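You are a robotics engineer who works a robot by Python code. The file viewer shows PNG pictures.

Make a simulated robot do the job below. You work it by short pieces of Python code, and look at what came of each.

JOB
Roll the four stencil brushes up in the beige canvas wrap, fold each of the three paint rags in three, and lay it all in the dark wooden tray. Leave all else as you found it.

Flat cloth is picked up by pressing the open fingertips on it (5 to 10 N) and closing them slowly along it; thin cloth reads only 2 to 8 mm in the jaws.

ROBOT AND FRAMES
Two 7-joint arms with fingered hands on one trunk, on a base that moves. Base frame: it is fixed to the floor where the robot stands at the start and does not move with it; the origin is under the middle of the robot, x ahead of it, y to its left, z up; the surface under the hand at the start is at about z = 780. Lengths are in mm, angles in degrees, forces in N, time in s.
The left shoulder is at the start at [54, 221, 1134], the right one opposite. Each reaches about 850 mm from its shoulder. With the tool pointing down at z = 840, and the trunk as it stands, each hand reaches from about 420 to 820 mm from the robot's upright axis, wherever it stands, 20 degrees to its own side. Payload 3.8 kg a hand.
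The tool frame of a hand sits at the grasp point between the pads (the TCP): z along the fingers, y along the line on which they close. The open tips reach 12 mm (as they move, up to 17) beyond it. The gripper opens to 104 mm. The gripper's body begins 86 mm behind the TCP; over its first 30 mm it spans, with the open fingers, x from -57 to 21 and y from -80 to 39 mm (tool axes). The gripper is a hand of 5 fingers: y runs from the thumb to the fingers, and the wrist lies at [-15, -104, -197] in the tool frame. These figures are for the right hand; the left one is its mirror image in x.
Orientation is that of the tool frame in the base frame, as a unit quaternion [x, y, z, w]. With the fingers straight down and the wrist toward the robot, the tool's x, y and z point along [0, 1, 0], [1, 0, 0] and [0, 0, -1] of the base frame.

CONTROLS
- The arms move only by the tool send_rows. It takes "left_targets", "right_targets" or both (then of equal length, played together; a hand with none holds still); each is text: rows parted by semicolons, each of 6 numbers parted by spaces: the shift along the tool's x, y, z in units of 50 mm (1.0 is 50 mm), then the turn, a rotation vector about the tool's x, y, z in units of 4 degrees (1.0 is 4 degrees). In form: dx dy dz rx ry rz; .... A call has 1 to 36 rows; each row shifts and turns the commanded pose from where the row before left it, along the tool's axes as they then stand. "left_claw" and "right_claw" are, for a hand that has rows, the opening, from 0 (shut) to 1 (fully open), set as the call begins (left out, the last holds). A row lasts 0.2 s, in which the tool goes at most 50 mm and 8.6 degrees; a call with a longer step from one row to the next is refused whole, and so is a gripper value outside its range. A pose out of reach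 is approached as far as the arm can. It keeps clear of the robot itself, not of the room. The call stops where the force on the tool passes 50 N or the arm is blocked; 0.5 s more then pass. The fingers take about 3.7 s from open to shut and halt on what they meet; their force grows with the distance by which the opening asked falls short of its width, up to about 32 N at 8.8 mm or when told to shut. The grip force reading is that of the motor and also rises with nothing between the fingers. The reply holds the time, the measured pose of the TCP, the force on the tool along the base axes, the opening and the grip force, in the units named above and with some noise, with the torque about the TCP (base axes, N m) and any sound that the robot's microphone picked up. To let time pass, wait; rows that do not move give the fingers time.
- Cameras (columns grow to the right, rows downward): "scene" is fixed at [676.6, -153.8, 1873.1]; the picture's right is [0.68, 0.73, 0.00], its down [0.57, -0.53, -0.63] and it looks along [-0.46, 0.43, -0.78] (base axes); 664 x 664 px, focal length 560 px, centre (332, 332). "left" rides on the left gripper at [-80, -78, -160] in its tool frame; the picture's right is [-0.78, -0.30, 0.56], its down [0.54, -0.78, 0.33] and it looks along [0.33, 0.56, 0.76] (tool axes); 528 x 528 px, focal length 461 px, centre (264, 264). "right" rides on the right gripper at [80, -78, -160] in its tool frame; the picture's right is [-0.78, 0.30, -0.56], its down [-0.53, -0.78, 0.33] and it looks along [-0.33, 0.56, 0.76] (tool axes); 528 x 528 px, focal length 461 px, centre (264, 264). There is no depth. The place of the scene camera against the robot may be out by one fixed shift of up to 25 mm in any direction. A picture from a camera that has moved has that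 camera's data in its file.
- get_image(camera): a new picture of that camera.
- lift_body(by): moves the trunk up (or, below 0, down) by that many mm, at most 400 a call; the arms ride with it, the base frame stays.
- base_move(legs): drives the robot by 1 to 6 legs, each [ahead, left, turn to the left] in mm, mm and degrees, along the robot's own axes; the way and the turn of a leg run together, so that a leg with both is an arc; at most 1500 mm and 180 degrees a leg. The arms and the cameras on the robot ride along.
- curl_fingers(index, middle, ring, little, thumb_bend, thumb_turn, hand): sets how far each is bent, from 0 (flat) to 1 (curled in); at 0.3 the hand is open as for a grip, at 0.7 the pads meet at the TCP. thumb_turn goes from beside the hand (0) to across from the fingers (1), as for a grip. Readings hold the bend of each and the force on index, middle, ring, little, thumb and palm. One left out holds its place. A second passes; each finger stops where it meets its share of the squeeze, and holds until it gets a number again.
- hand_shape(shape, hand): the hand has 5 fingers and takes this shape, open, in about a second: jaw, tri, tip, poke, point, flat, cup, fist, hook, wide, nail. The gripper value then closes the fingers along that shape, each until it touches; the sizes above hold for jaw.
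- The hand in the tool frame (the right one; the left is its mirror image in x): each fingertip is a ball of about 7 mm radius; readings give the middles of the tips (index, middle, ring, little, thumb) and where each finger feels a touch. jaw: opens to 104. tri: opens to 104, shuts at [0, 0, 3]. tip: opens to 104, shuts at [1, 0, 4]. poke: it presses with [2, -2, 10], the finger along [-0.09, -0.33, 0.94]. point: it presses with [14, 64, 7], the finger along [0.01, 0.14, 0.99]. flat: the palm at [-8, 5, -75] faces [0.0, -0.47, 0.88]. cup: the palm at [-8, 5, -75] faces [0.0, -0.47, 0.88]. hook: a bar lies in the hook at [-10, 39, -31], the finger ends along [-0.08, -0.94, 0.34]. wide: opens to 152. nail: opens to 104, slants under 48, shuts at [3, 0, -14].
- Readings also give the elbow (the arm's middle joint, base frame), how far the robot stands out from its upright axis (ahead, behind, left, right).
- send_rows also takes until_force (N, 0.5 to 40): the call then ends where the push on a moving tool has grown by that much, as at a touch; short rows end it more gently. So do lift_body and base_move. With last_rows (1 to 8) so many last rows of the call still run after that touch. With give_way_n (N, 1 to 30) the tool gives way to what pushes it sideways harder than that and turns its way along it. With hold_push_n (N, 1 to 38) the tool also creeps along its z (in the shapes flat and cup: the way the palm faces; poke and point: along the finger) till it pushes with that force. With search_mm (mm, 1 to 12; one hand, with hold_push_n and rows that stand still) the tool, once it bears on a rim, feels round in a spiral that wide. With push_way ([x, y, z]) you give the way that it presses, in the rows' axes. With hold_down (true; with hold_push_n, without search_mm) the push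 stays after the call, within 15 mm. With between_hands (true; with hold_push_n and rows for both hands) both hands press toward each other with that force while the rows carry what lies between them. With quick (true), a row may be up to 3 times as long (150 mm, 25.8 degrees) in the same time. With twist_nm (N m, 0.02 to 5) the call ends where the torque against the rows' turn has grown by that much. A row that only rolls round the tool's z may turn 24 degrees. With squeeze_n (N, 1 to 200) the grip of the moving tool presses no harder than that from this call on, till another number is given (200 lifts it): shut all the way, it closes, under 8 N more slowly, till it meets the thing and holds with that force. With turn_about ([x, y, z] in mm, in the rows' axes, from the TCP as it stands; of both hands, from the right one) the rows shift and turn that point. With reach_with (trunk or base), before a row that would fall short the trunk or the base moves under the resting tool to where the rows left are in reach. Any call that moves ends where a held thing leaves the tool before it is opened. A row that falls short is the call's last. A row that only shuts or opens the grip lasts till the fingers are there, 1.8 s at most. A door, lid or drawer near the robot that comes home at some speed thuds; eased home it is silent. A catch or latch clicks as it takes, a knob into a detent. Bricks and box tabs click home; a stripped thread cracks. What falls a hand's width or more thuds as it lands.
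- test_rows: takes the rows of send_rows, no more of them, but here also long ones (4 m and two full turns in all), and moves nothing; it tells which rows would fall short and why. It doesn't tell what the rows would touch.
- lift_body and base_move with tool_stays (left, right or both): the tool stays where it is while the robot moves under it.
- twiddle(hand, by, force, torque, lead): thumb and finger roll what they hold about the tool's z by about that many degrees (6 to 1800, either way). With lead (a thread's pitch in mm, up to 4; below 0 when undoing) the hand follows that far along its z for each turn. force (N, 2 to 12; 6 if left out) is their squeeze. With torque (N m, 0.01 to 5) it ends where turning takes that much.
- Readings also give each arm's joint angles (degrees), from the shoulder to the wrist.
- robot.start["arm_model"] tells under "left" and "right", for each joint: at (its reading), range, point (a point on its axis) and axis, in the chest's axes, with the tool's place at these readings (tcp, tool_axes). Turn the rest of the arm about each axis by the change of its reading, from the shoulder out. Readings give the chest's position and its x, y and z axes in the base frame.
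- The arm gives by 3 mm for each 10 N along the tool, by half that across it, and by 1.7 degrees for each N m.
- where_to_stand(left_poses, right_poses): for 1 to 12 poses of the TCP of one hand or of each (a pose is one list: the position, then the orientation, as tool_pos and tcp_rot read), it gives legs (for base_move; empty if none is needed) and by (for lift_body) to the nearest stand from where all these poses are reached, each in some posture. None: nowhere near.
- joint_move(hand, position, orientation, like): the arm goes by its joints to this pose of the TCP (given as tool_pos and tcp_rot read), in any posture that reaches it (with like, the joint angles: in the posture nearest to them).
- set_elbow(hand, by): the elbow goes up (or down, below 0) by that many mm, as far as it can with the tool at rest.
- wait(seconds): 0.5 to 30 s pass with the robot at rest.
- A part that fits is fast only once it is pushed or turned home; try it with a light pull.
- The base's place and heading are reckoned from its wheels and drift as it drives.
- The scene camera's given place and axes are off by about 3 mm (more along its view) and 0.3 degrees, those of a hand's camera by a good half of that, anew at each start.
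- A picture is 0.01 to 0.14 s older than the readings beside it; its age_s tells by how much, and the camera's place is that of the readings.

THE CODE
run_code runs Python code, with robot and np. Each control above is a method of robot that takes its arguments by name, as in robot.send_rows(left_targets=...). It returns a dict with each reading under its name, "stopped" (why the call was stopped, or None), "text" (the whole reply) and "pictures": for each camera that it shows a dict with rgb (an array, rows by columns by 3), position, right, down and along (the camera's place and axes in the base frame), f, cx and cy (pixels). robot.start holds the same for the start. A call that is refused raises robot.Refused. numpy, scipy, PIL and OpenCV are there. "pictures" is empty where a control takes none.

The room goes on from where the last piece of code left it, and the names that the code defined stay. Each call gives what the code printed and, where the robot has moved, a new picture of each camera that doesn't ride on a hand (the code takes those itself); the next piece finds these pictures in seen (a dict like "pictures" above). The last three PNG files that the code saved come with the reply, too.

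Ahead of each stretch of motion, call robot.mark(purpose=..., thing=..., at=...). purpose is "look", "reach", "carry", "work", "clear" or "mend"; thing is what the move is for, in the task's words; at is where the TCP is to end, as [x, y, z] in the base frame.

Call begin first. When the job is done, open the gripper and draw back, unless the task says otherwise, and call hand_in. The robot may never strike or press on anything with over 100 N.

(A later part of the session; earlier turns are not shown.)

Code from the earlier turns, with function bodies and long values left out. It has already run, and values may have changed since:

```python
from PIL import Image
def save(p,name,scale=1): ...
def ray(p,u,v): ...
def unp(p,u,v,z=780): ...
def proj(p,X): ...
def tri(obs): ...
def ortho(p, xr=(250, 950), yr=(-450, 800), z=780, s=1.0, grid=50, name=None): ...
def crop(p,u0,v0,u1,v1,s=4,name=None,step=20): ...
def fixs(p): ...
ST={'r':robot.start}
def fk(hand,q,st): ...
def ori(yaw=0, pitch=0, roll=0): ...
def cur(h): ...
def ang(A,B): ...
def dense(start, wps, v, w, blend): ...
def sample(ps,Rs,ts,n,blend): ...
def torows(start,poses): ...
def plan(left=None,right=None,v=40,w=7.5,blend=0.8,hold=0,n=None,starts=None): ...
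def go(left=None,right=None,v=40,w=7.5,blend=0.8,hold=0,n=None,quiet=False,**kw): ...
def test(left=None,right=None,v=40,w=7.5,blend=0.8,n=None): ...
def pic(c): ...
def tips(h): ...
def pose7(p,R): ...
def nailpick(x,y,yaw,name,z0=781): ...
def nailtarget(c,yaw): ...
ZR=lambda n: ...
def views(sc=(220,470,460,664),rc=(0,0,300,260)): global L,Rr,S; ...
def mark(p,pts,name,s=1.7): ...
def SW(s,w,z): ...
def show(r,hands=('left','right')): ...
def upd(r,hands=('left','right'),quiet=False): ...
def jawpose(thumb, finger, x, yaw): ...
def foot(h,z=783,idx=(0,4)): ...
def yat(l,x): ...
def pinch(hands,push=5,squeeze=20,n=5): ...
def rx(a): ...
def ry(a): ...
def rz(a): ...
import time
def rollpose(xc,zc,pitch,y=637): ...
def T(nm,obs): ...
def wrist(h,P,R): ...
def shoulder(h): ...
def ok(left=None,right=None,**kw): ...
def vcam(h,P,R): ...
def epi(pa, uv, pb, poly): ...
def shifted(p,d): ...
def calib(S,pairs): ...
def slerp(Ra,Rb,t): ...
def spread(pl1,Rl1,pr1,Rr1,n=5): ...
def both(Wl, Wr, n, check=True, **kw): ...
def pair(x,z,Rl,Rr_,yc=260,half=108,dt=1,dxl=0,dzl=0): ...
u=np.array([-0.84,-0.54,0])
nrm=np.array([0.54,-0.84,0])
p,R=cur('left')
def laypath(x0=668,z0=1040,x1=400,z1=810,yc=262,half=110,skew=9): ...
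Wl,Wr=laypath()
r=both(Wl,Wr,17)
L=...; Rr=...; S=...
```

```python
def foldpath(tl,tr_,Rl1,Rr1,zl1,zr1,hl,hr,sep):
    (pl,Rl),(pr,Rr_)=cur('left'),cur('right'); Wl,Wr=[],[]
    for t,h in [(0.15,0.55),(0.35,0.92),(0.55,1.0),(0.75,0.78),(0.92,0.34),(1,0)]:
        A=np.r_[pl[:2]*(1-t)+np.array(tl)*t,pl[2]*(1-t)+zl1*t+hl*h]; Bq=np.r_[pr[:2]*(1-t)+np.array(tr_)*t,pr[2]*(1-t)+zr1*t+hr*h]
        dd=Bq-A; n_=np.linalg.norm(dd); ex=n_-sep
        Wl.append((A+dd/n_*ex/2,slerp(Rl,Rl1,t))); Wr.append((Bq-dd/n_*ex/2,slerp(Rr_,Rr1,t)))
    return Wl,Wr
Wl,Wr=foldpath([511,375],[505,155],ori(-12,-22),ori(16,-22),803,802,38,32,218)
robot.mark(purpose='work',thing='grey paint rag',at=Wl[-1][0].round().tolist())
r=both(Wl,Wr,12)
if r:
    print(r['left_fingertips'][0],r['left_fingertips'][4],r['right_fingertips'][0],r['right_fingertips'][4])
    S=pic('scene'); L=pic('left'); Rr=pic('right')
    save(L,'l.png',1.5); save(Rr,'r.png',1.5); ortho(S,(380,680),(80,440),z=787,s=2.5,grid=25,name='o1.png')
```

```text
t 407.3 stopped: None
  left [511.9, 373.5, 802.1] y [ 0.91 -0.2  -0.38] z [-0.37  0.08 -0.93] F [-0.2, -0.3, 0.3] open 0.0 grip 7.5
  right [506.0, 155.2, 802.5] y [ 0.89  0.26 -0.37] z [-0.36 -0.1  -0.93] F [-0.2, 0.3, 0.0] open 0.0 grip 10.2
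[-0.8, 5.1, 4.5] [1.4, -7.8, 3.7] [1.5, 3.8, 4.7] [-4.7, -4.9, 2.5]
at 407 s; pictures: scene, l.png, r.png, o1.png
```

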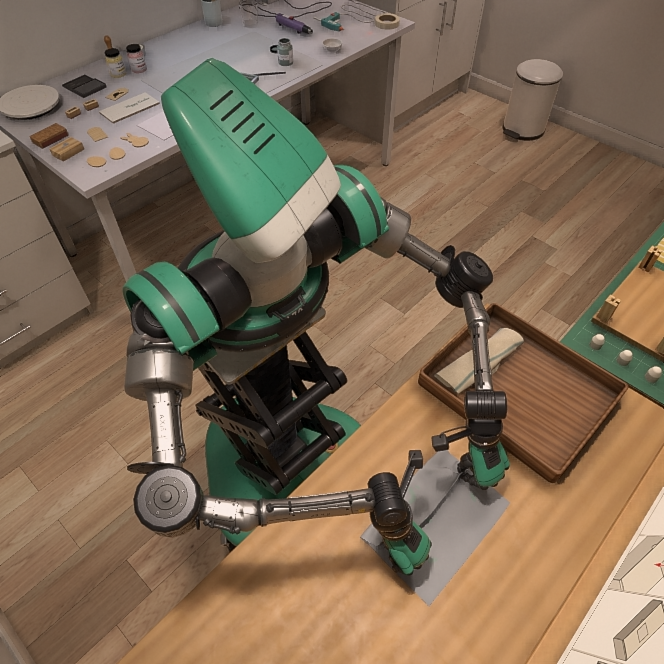

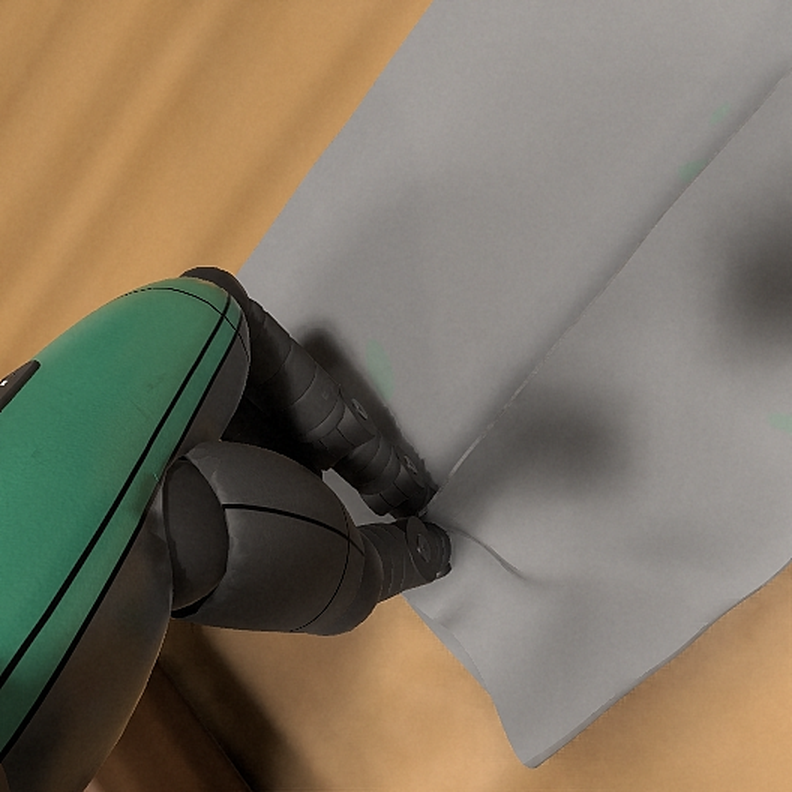

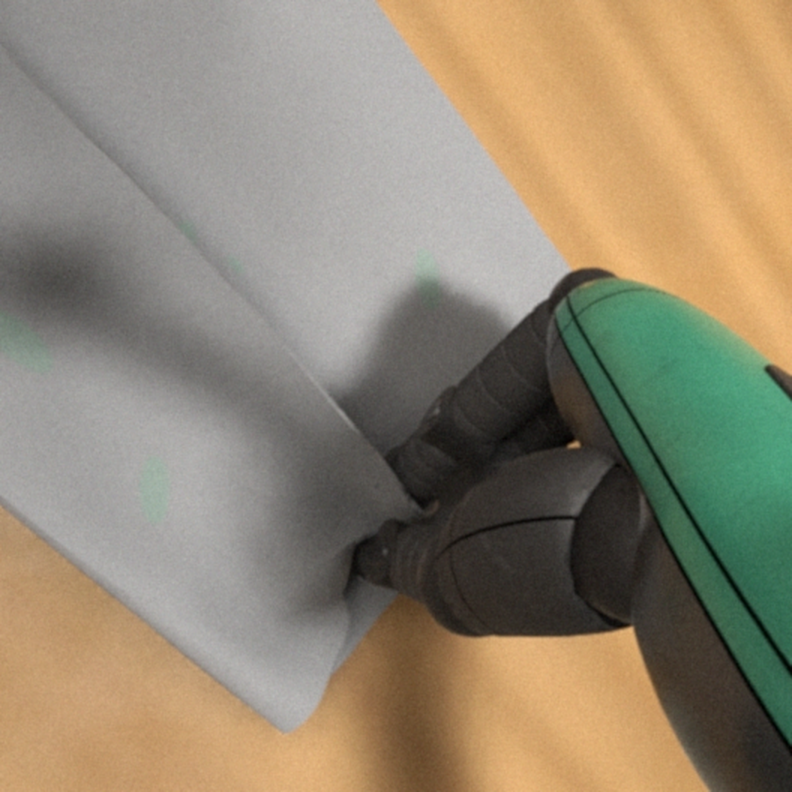

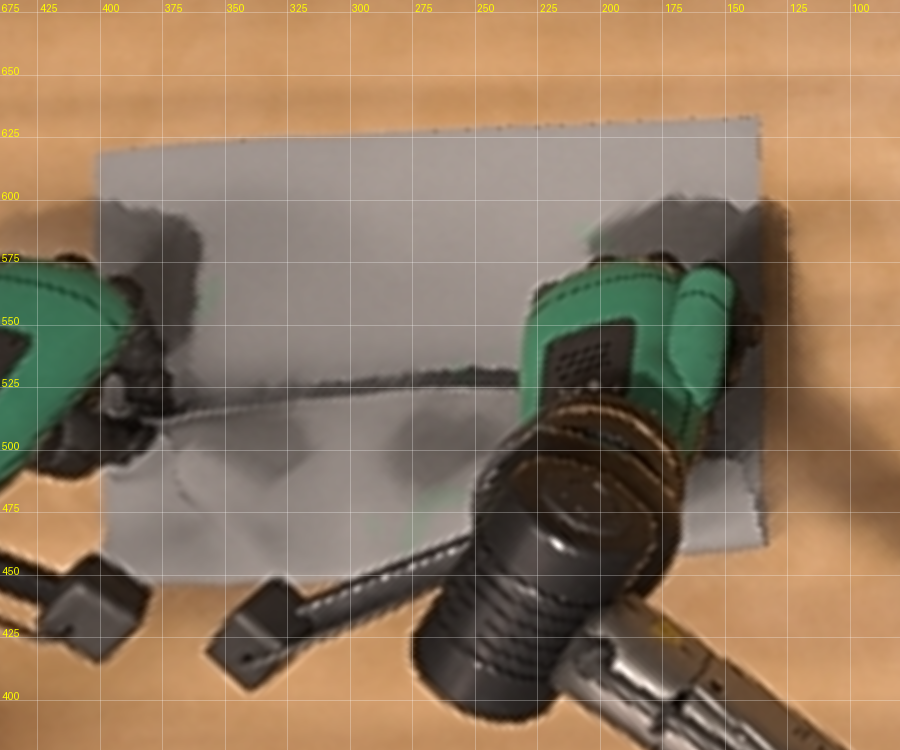

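```python
(pl,Rl),(pr,Rr_)=cur('left'),cur('right')
robot.mark(purpose='work',thing='grey paint rag',at=(pl+[-9,0,0]).round().tolist())
r=both([(pl+[-9,0,0],Rl)],[(pr+[-9,0,0],Rr_)],2,check=False)
robot.mark(purpose='clear',thing='grey paint rag',at=[598,389,830])
(pl,Rl),(pr,Rr_)=cur('left'),cur('right')
r=both([(pl+[3,1,3],ori(-10,-16))],[(pr+[3,-1,3],ori(14,-16))],5,check=False,left_claw=0.2,right_claw=0.2)
Ql=np.array([598,389,796.]); Qr=np.array([601,141,793.]); RQl=ori(2.5,3); RQr=ori(2.5,3)
robot.mark(purpose='reach',thing='grey paint rag',at=Ql.tolist())
Wl=[(pl+[42,3,2],ori(-6,-4),4),(Ql+[-8,0,30],RQl,4)]; Wr=[(pr+[42,-3,2],ori(10,-4),4),(Qr+[-8,0,30],RQr,4)]
r=both(Wl,Wr,8)
S=pic('scene'); L=pic('left'); Rr=pic('right')
def feet(h,Q,z):
    t=tips(h)[[0,4]]-cur(h)[0]+Q; t[:,2]=z; return t
mark(L,feet('left',Ql,786),'l.png',1.6); mark(Rr,feet('right',Qr,783),'r.png',1.6); ortho(S,(380,680),(80,440),z=787,s=2.5,grid=25,name='o1.png')
```

```text
t 408.1 stopped: None
  left [502.5, 373.6, 801.9] y [ 0.91 -0.2  -0.37] z [-0.37  0.08 -0.93] F [0.1, -0.4, 0.1] open 0.0 grip 8.3
  right [497.6, 155.5, 802.8] y [ 0.89  0.26 -0.37] z [-0.36 -0.1  -0.93] F [-0.3, 0.6, 0.0] open 0.0 grip 9.4
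t 409.6 stopped: None
  left [505.6, 374.9, 805.2] y [ 0.95 -0.17 -0.28] z [-0.28  0.05 -0.96] F [0.1, -0.2, 0.1] open 21.4 grip 0.0
  right [500.6, 154.3, 805.4] y [ 0.93  0.23 -0.28] z [-0.27 -0.07 -0.96] F [-0.2, 0.5, -0.1] open 22.3 grip 0.0
t 411.9 stopped: None
  left [589.9, 388.8, 826.0] y [1.   0.05 0.05] z [ 0.05 -0.   -1.  ] F [0.2, 0.0, 0.2] open 21.4 grip 0.0
  right [593.0, 141.0, 823.6] y [1.   0.04 0.05] z [ 0.05  0.   -1.  ] F [-0.3, 0.7, 0.3] open 22.2 grip 0.1
at 412 s; pictures: scene, l.png, r.png, o1.png
```

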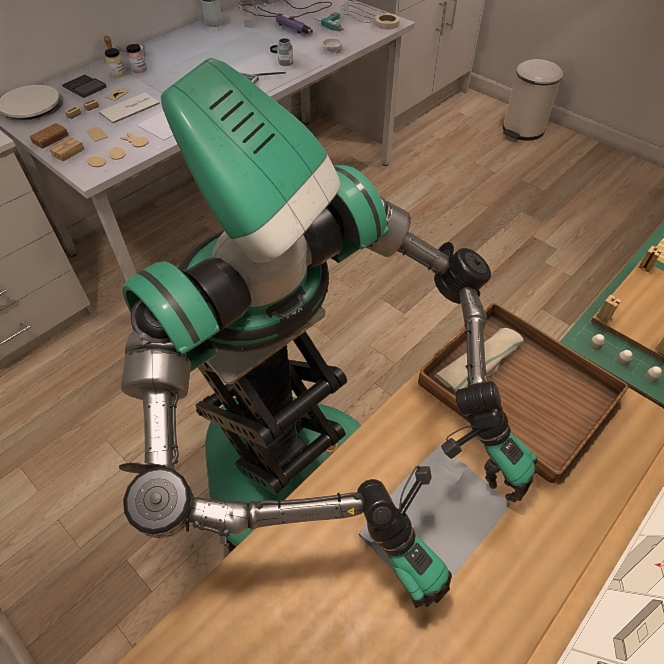

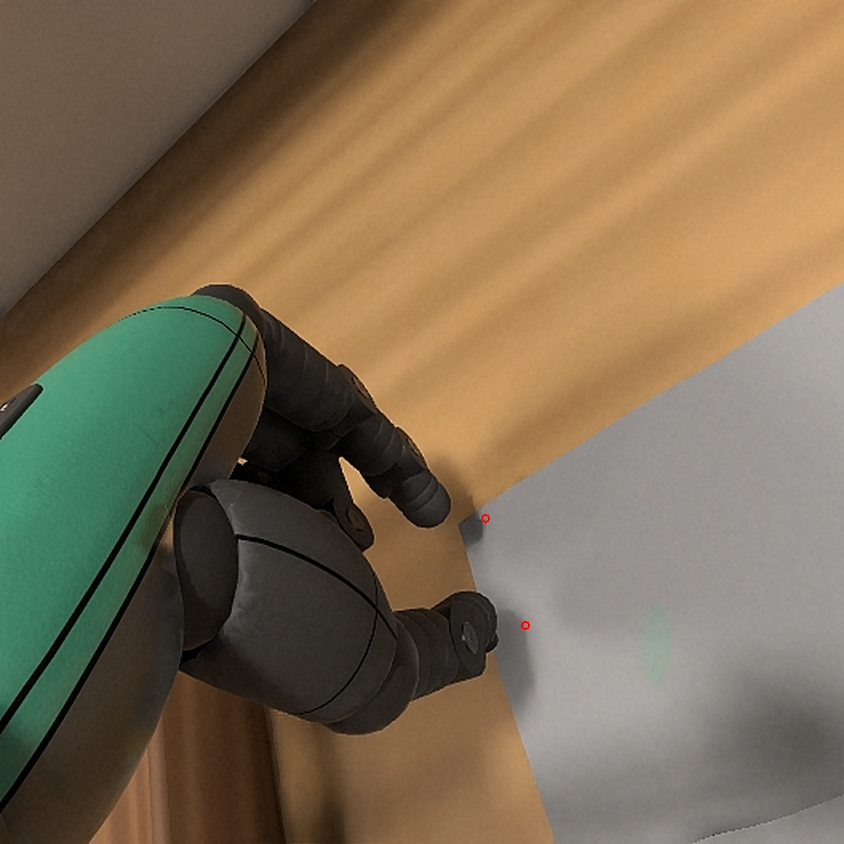

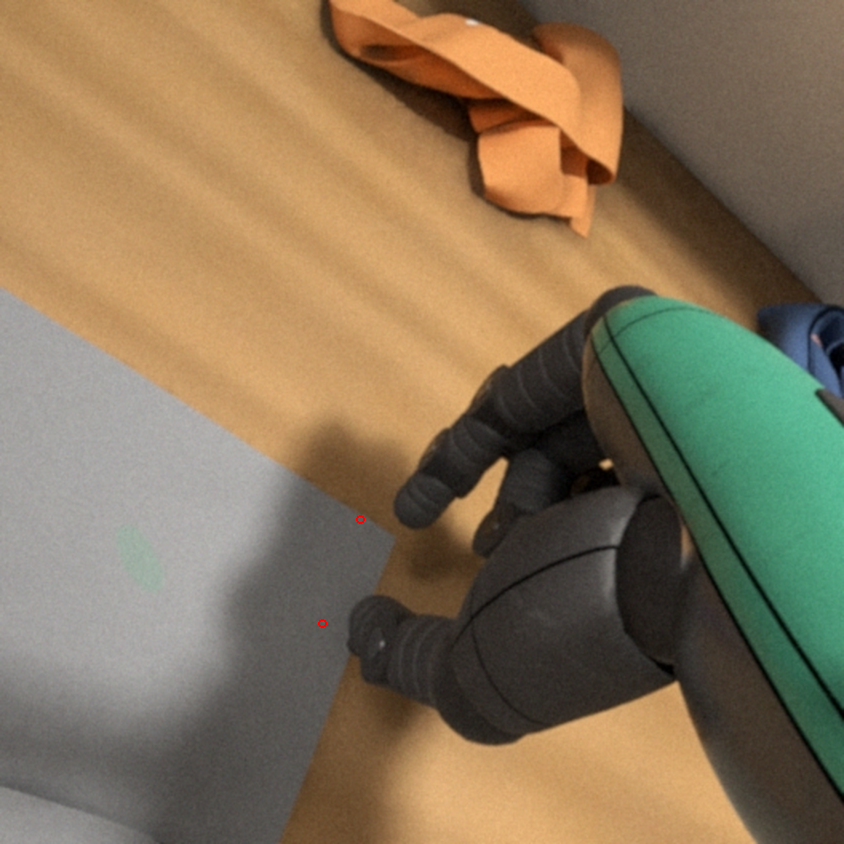

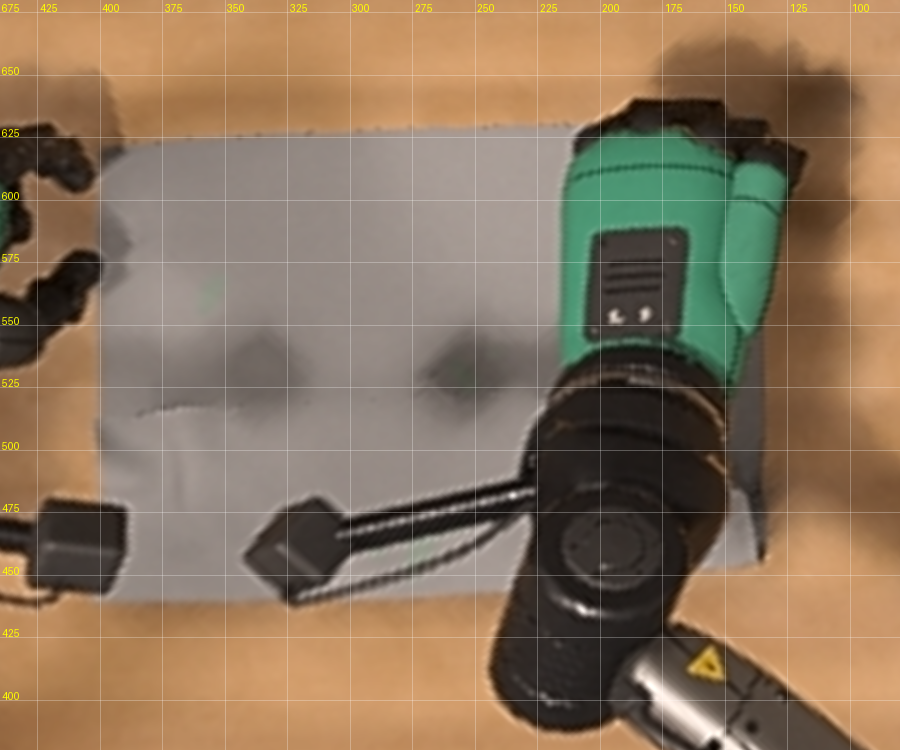

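```python
Ql=np.array([597,388,798.]); Qr=np.array([599.5,141,795.])
robot.mark(purpose='reach',thing='grey paint rag',at=Ql.tolist())
r=both([(Ql+[0,0,8],RQl,2),(Ql,RQl,2)],[(Qr+[0,0,8],RQr,2),(Qr,RQr,2)],4,check=False)
def pinch2(hands,push=6,squeeze=10):
    for i in range(3):
        r=upd(robot.send_rows(**{h+'_targets':ZR(3) for h in hands},hold_push_n=push),hands,quiet=True)
        if all(r[h+'_wrist_force'][2]>push*0.6 for h in hands): break
    show(r,hands)
    for h in hands: print(h,tips(h)[[0,4]].tolist(),r[h+'_finger forces'])
    k={h+'_targets':ZR(3) for h in hands}; k.update({h+'_claw':0 for h in hands})
    r=upd(robot.send_rows(**k,squeeze_n=squeeze,hold_push_n=push),hands)
    for h in hands: print(h,r[h+'_fingertips'][0],r[h+'_fingertips'][4],r[h+'_finger forces'])
    return r
r=pinch2(['left','right'])
L=pic('left'); Rr=pic('right')
crop(L,180,230,430,480,3.6,'l.png',0); crop(Rr,100,230,350,480,3.6,'r.png',0)
```

```text
t 413.2 stopped: None
  left [597.0, 387.8, 799.5] y [1.   0.04 0.06] z [ 0.06  0.01 -1.  ] F [-0.1, 0.2, 3.1] open 21.4 grip 0.0
  right [598.9, 141.1, 795.4] y [1.   0.04 0.05] z [ 0.05  0.   -1.  ] F [-0.5, 0.1, 2.2] open 22.2 grip 0.1
t 414.4 stopped: None
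  left [596.5, 387.9, 799.2] y [1.   0.04 0.06] z [ 0.06  0.   -1.  ] F [-0.58, 0.5, 4.9] open 21.9 grip 0.1
  right [598.4, 141.7, 794.1] y [1.   0.05 0.05] z [ 0.05 -0.   -1.  ] F [-0.46, 0.13, 4.22] open 18.9 grip 0.0
left [[614.2, 387.9, 796.1], [578.6, 387.6, 795.4]] [0.0, 0.0, 0.0, 0.0, 0.1, 0.1]
right [[611.8, 143.4, 791.3], [585.8, 141.1, 791.4]] [0.0, 0.0, 0.1, 0.0, 0.0, 0.0]
t 417.6 stopped: None
  left [596.3, 387.8, 798.7] y [1.   0.04 0.06] z [ 0.06  0.   -1.  ] F [-1.11, -0.58, 5.32] open 0.0 grip 10.0
  right [598.4, 142.0, 795.1] y [1.   0.05 0.05] z [ 0.05 -0.   -1.  ] F [-1.48, 0.47, 5.29] open 0.0 grip 10.2
left [-2.0, 3.9, 3.6] [-0.5, -5.4, 3.0] [0.1, 0.1, 0.0, 0.0, 0.0, 0.0]
right [4.4, 4.5, 4.7] [-1.1, -2.8, 3.1] [0.0, 0.1, 0.0, 0.1, 0.0, 0.0]
at 418 s; pictures: scene, l.png, r.png
```

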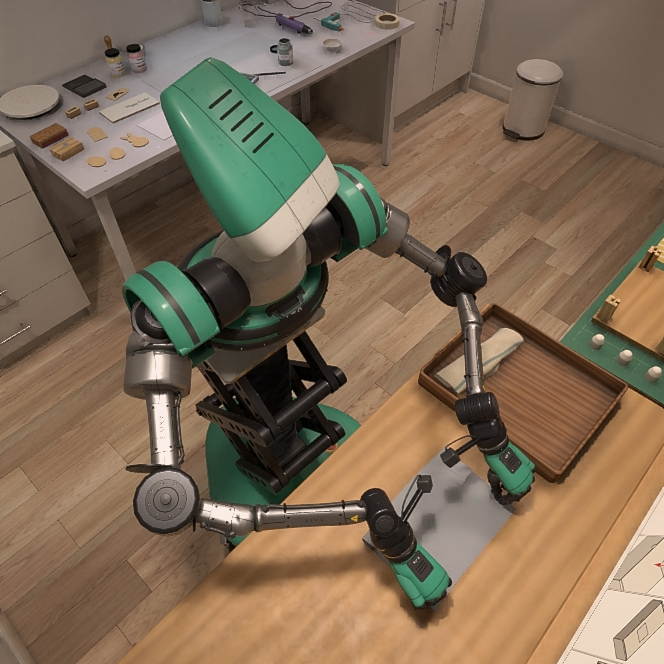

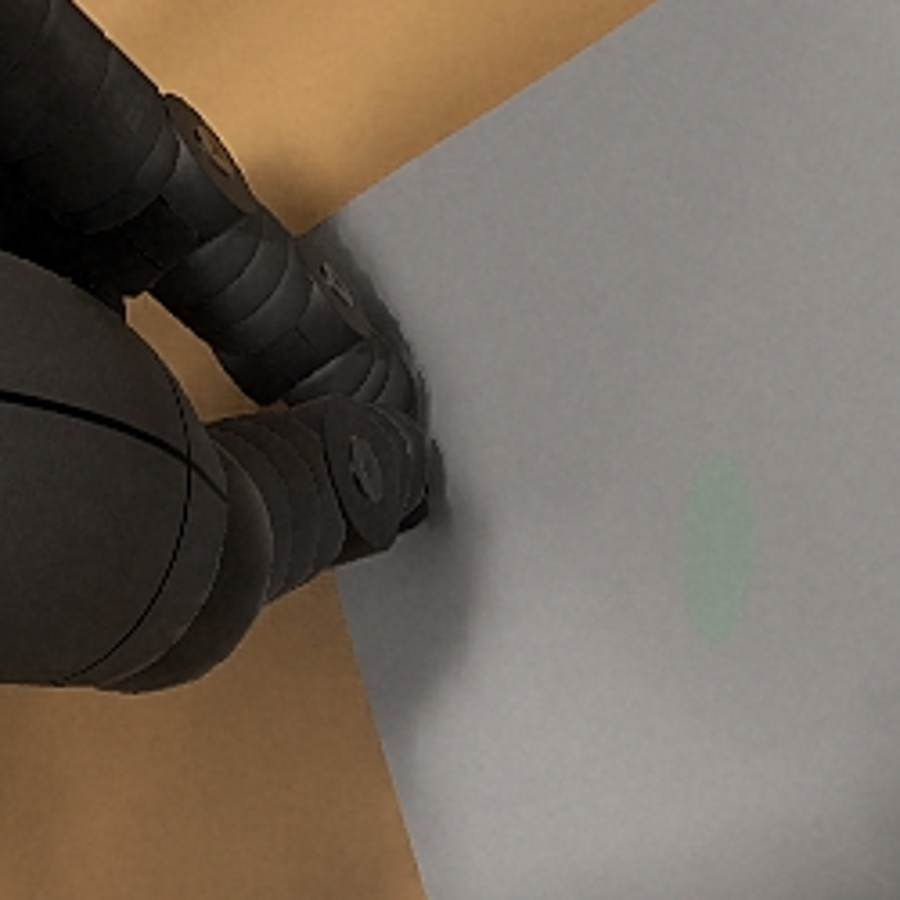

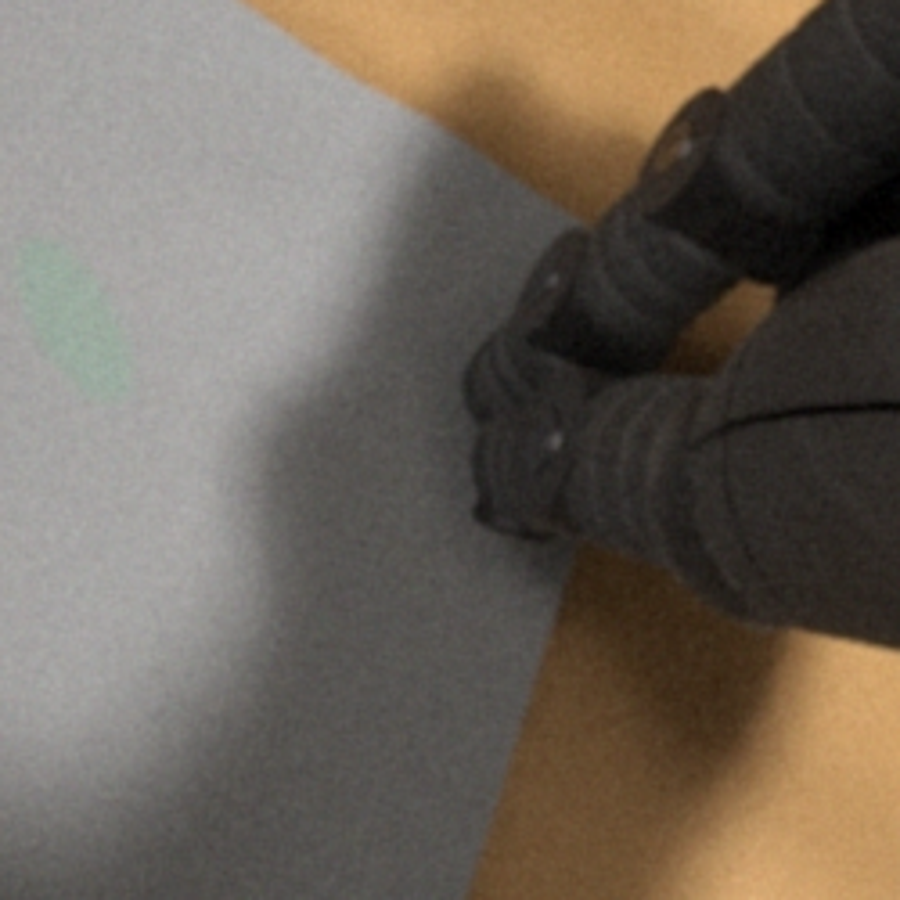

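```python
S=pic('scene'); ortho(S,(380,680),(80,440),z=787,s=2.5,grid=25,name='o1.png')
a=ortho(L,(540,660),(320,430),z=789,s=5,grid=10); b=ortho(Rr,(540,660),(100,210),z=785,s=5,grid=10)
im=Image.new('RGB',(a.width*2,a.height)); im.paste(a,(0,0)); im.paste(b,(a.width,0)); im.save('o2.png')
```

```text
at 418 s; pictures: o1.png, o2.png
```

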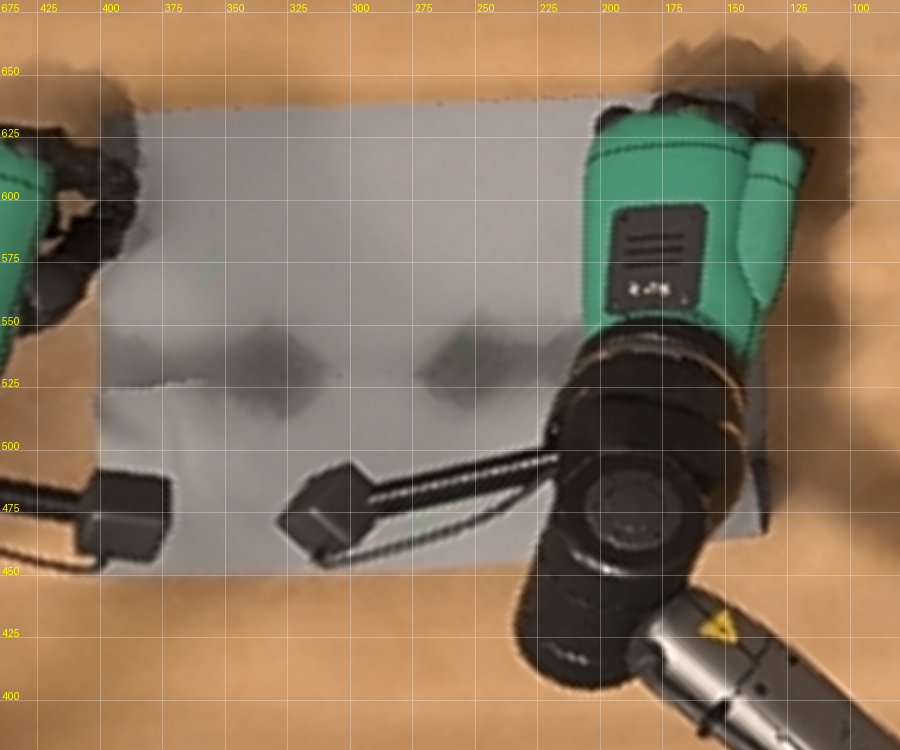

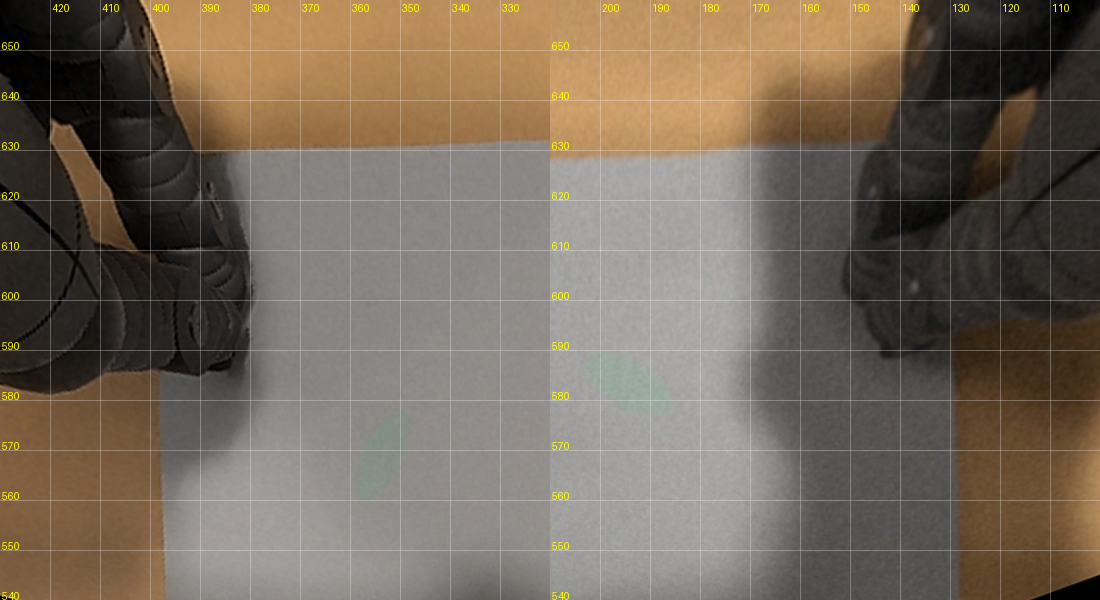

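```python
Ql=np.array([605.5,388,799.]); Qr=np.array([608,142,795.5]); RQl=ori(2.5,-1.5); RQr=ori(2.5,-1.5)
robot.mark(purpose='mend',thing='grey paint rag',at=Ql.tolist())
(pl,Rl),(pr,Rr_)=cur('left'),cur('right')
r=both([(pl+[1,0,7],Rl)],[(pr+[1,0,7],Rr_)],1,check=False)
r=both([(Ql+[0,0,8],RQl,4),(Ql+[0,0,7],RQl,1),(Ql,RQl,2)],[(Qr+[0,0,8],RQr),(Qr+[0,0,7],RQr),(Qr,RQr)],8,check=False,left_claw=0.24,right_claw=0.24)
print(r['left_torque'],r['right_torque'])
r=pinch2(['left','right'],push=8,squeeze=10)
L=pic('left'); Rr=pic('right')
crop(L,180,230,430,480,3.6,'l.png',0); crop(Rr,100,230,350,480,3.6,'r.png',0)
```

```text
t 418.4 stopped: None
  left [598.2, 387.6, 801.6] y [1.   0.04 0.06] z [ 0.06  0.01 -1.  ] F [0.3, 0.1, 0.6] open 0.0 grip 10.1
  right [600.2, 141.6, 798.3] y [1.   0.04 0.05] z [ 0.05 -0.   -1.  ] F [-0.6, 0.3, 0.1] open 0.0 grip 9.9
t 420.6 stopped: None
  left [606.1, 387.8, 799.5] y [ 1.    0.04 -0.02] z [-0.02 -0.   -1.  ] F [-0.3, 0.2, 1.8] open 26.7 grip 0.0
  right [609.0, 141.4, 796.4] y [ 1.    0.04 -0.02] z [-0.02  0.   -1.  ] F [-0.3, 0.4, 0.1] open 21.8 grip 0.2
[0.02, -0.02, 0.01] [-0.09, -0.04, -0.03]
t 421.8 stopped: None
  left [605.8, 387.9, 799.0] y [ 1.    0.04 -0.01] z [-0.01 -0.   -1.  ] F [0.72, -0.42, 4.94] open 25.6 grip 0.1
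  right [608.9, 142.3, 794.5] y [ 1.    0.05 -0.01] z [-0.01  0.   -1.  ] F [0.31, 0.34, 5.59] open 23.2 grip 0.1
left [[624.6, 389.0, 795.0], [586.0, 387.1, 796.4]] [0.0, 0.0, 0.1, 0.1, 0.1, 0.0]
right [[627.8, 143.4, 789.8], [589.1, 142.3, 791.7]] [0.3, 0.1, 0.0, 0.0, 0.0, 0.0]
t 424.7 stopped: None
  left [605.3, 388.0, 798.0] y [ 1.    0.04 -0.02] z [-0.02 -0.   -1.  ] F [0.21, -0.29, 7.61] open 0.0 grip 9.8
  right [608.7, 142.0, 794.6] y [ 1.    0.04 -0.02] z [-0.02  0.   -1.  ] F [-0.42, 0.56, 7.44] open 0.0 grip 9.8
left [-2.2, 3.5, 3.9] [1.9, -5.0, 3.7] [0.0, 0.1, 0.0, 0.0, 0.0, 0.1]
right [6.8, 4.9, 5.5] [0.2, -7.3, 2.7] [0.0, 0.0, 0.0, 0.0, 0.1, 0.0]
at 425 s; pictures: scene, l.png, r.png
```

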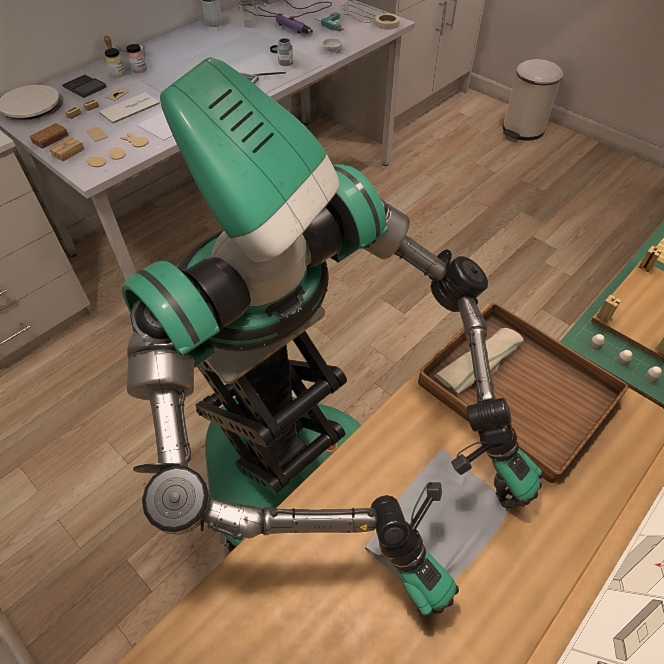

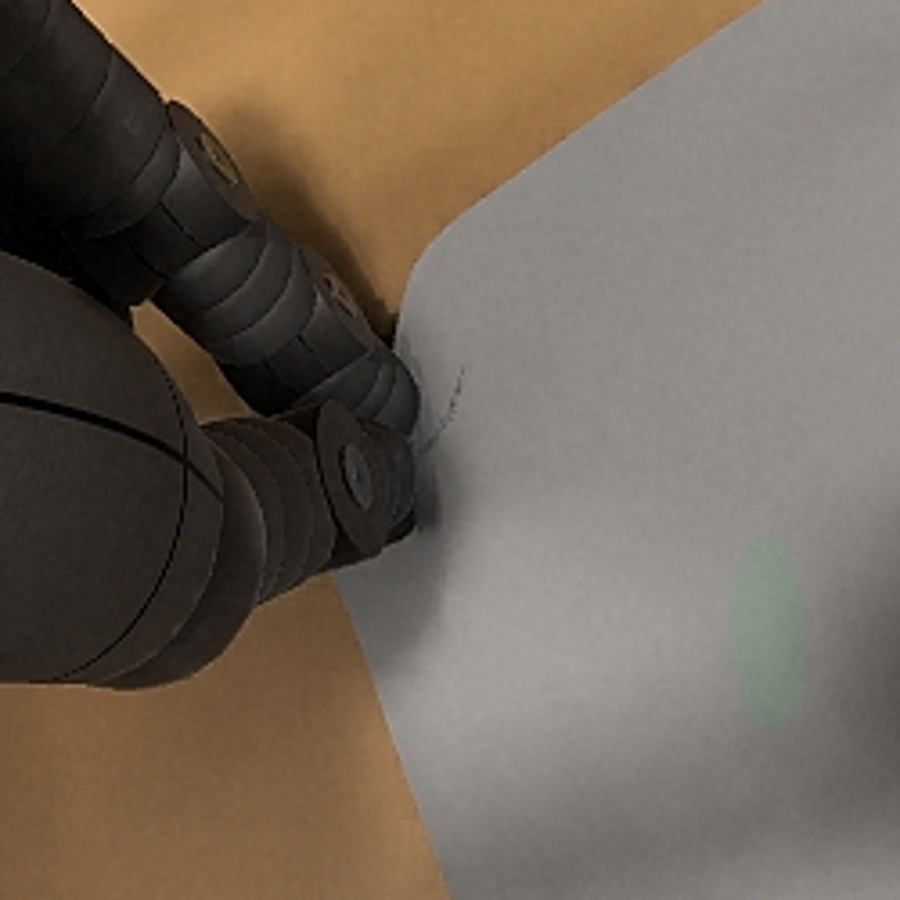

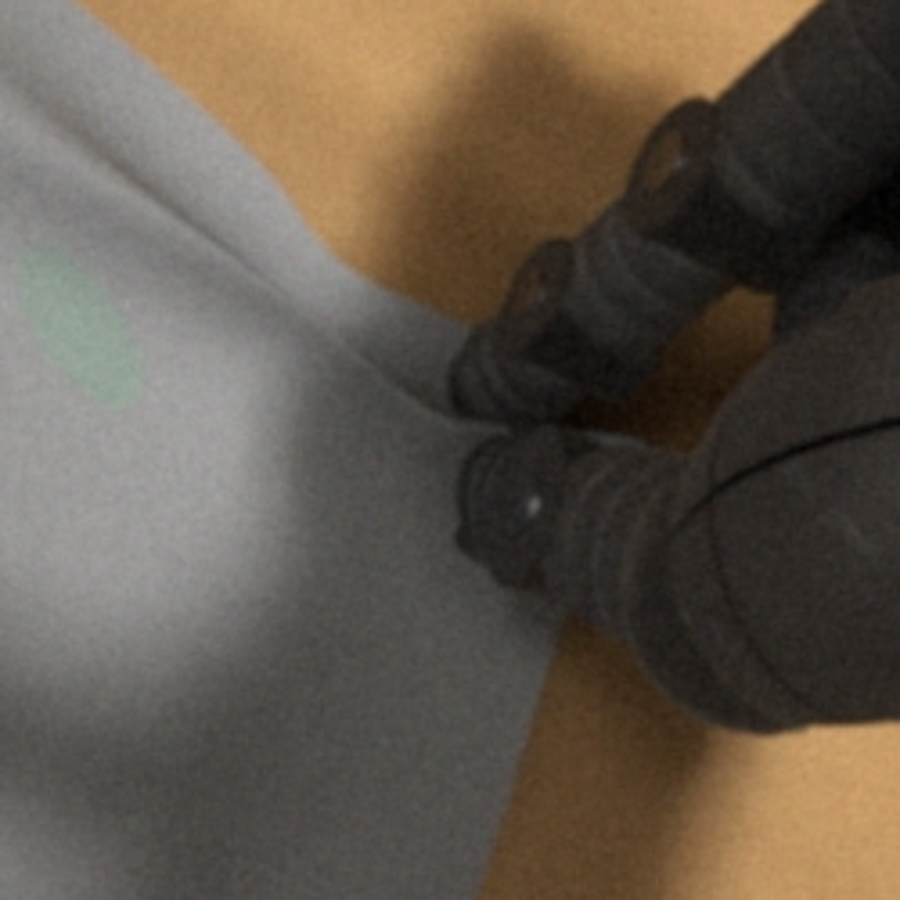

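```python
(pl,Rl),(pr,Rr_)=cur('left'),cur('right')
robot.mark(purpose='work',thing='grey paint rag',at=[470,385,805])
r=both([(pl+[-4,-1,14],ori(0,2)),(pl+[-20,-2,36],ori(-2,10))],[(pr+[-4,1,14],ori(4,2)),(pr+[-20,1,36],ori(6,10))],5,check=False)
for h in ('left','right'): print(h,r[h+'_fingertips'][0],r[h+'_fingertips'][4])
S=pic('scene'); L=pic('left'); Rr=pic('right')
save(L,'l.png',1.5); save(Rr,'r.png',1.5); ortho(S,(380,680),(80,440),z=787,s=2.5,grid=25,name='o1.png')
```

```text
t 426.3 stopped: None
  left [586.1, 385.8, 830.1] y [ 0.98 -0.03  0.17] z [ 0.17 -0.01 -0.99] F [-0.2, 0.0, 0.2] open 0.0 grip 2.9
  right [587.7, 142.8, 825.3] y [0.98 0.1  0.16] z [ 0.16  0.01 -0.99] F [-0.3, 0.2, 0.5] open 0.0 grip 9.6
left [-2.3, 4.5, 3.5] [1.8, -6.1, 3.1]
right [6.5, 2.2, 4.7] [-4.7, -5.7, 2.2]
at 427 s; pictures: scene, l.png, r.png, o1.png
```

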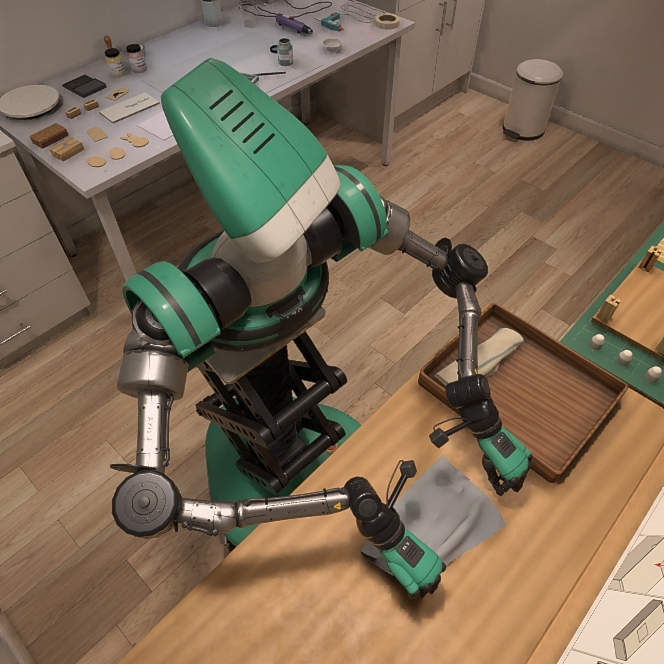

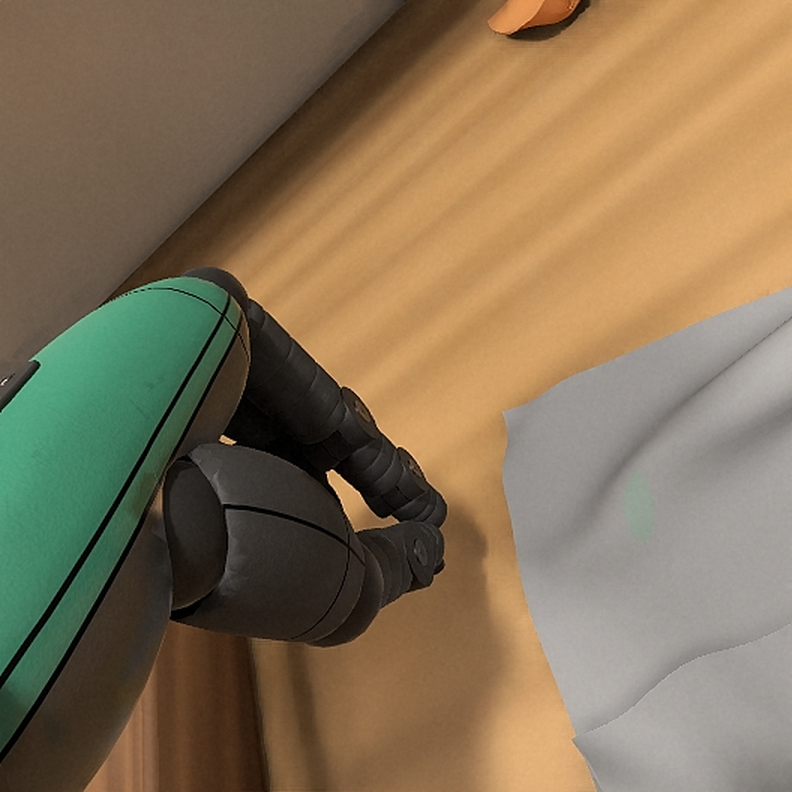

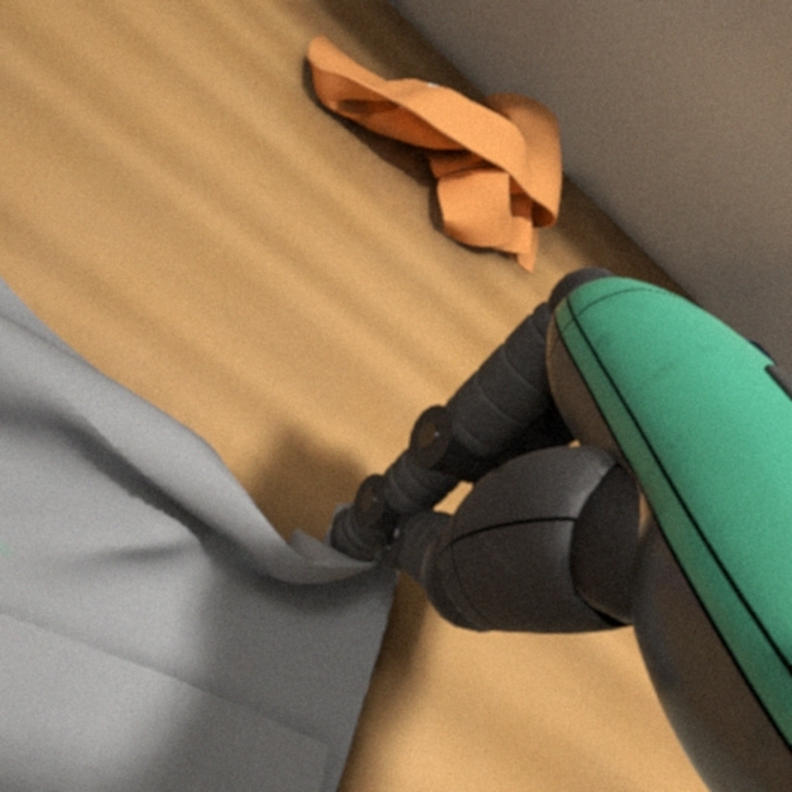

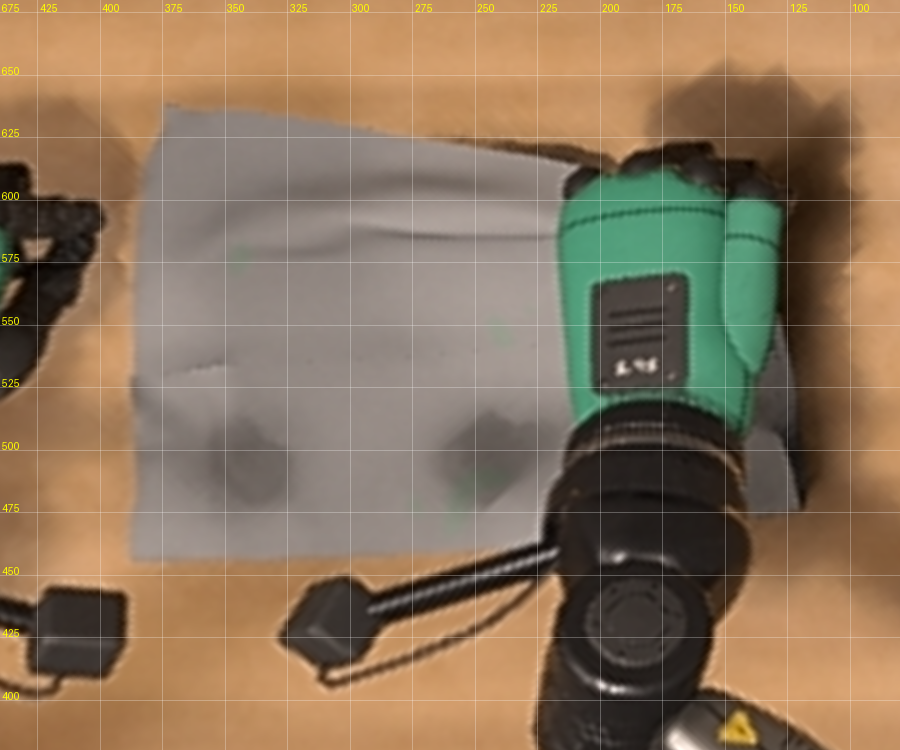

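```python
c=unp(L,335.3,274.7,789); e=unp(L,345,385,789); f=unp(L,400,243,789); print(c.round(1),e.round(1),f.round(1))
yw=-9; ax=rz(yw)@np.array([1.,0,0]); lat=rz(yw)@np.array([0,1.,0])
Ql=c-ax*(6+19.5)-lat*12; Ql[2]=799; print(Ql)
RQl=ori(yw,1.8)
robot.mark(purpose='mend',thing='grey paint rag',at=Ql.round().tolist())
r=go(left=[(Ql+[0,0,16],RQl,6),(Ql+[0,0,4],RQl,6)],left_claw=0.24); t0=np.array(r['left_torque'])
for i in range(4):
    r=upd(robot.send_rows(left_targets=ZR(3),hold_push_n=10),['left'],quiet=True)
    if r['left_wrist_force'][2]>8: break
show(r,['left']); print(tips('left')[[0,4]],np.array(r['left_torque'])-t0)
```

```text
[635.3 359.5 789. ] [577.9 376.8 789. ] [629.2 322.9 789. ]
[608.25794376 351.64810754 799.        ]
t 429.7 stopped: None
  left [607.9, 351.4, 801.8] y [ 0.99 -0.16  0.03] z [ 0.03 -0.01 -1.  ] F [-0.1, 0.0, 0.3] open 24.0 grip 0.2
t 430.5 stopped: None
  left [607.6, 351.3, 798.8] y [ 0.99 -0.16  0.03] z [ 0.03 -0.   -1.  ] F [-0.67, 0.14, 4.42] open 23.5 grip 0.0
[[627.  347.3 795.3]
 [586.9 354.8 795.2]] [0.08 0.2  0.  ]
at 431 s; pictures: scene
```

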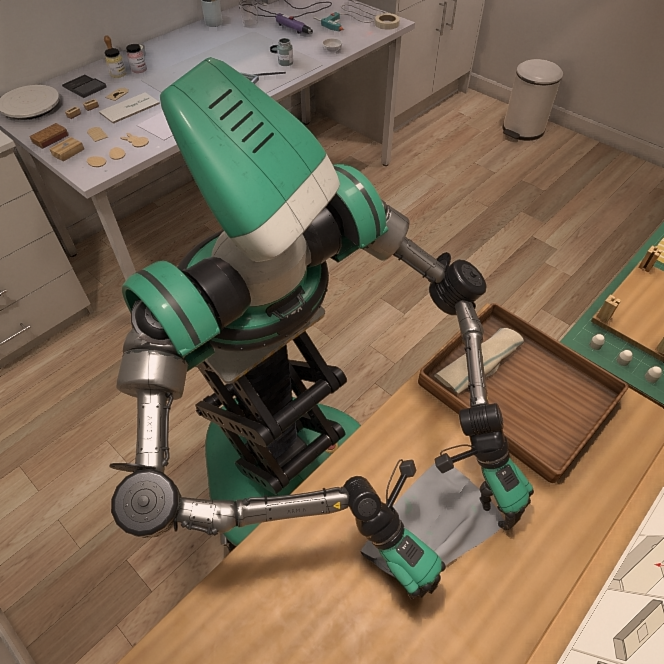

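```python
r=ST['r']
for h in ('left','right'): print(h,r[h+'_fingertips'][0],r[h+'_fingertips'][4],r[h+'_wrist_force'],r[h+'_torque'],r[h+'_grasp_force'],r[h+'_finger forces'])
S=pic('scene'); L=pic('left'); Rr=pic('right')
save(L,'l.png',1.5); save(Rr,'r.png',1.5); ortho(S,(380,680),(80,440),z=787,s=2.5,grid=25,name='o1.png')
```

```text
left [-0.9, 19.7, 4.1] [0.2, -21.1, 2.9] [-1.8, 0.5, 10.3] [0.09, 0.2, 0.01] 0.0 [0.0, 0.0, 0.1, 0.0, 2.1, 0.0]
right [5.9, -7.4, 1.1] [-4.6, 3.6, 0.3] [-0.2, 0.6, 0.2] [-0.1, 0.0, -0.06] 10.3 [0.0, 0.0, 0.1, 0.0, 0.1, 0.0]
at 431 s; pictures: l.png, r.png, o1.png
```

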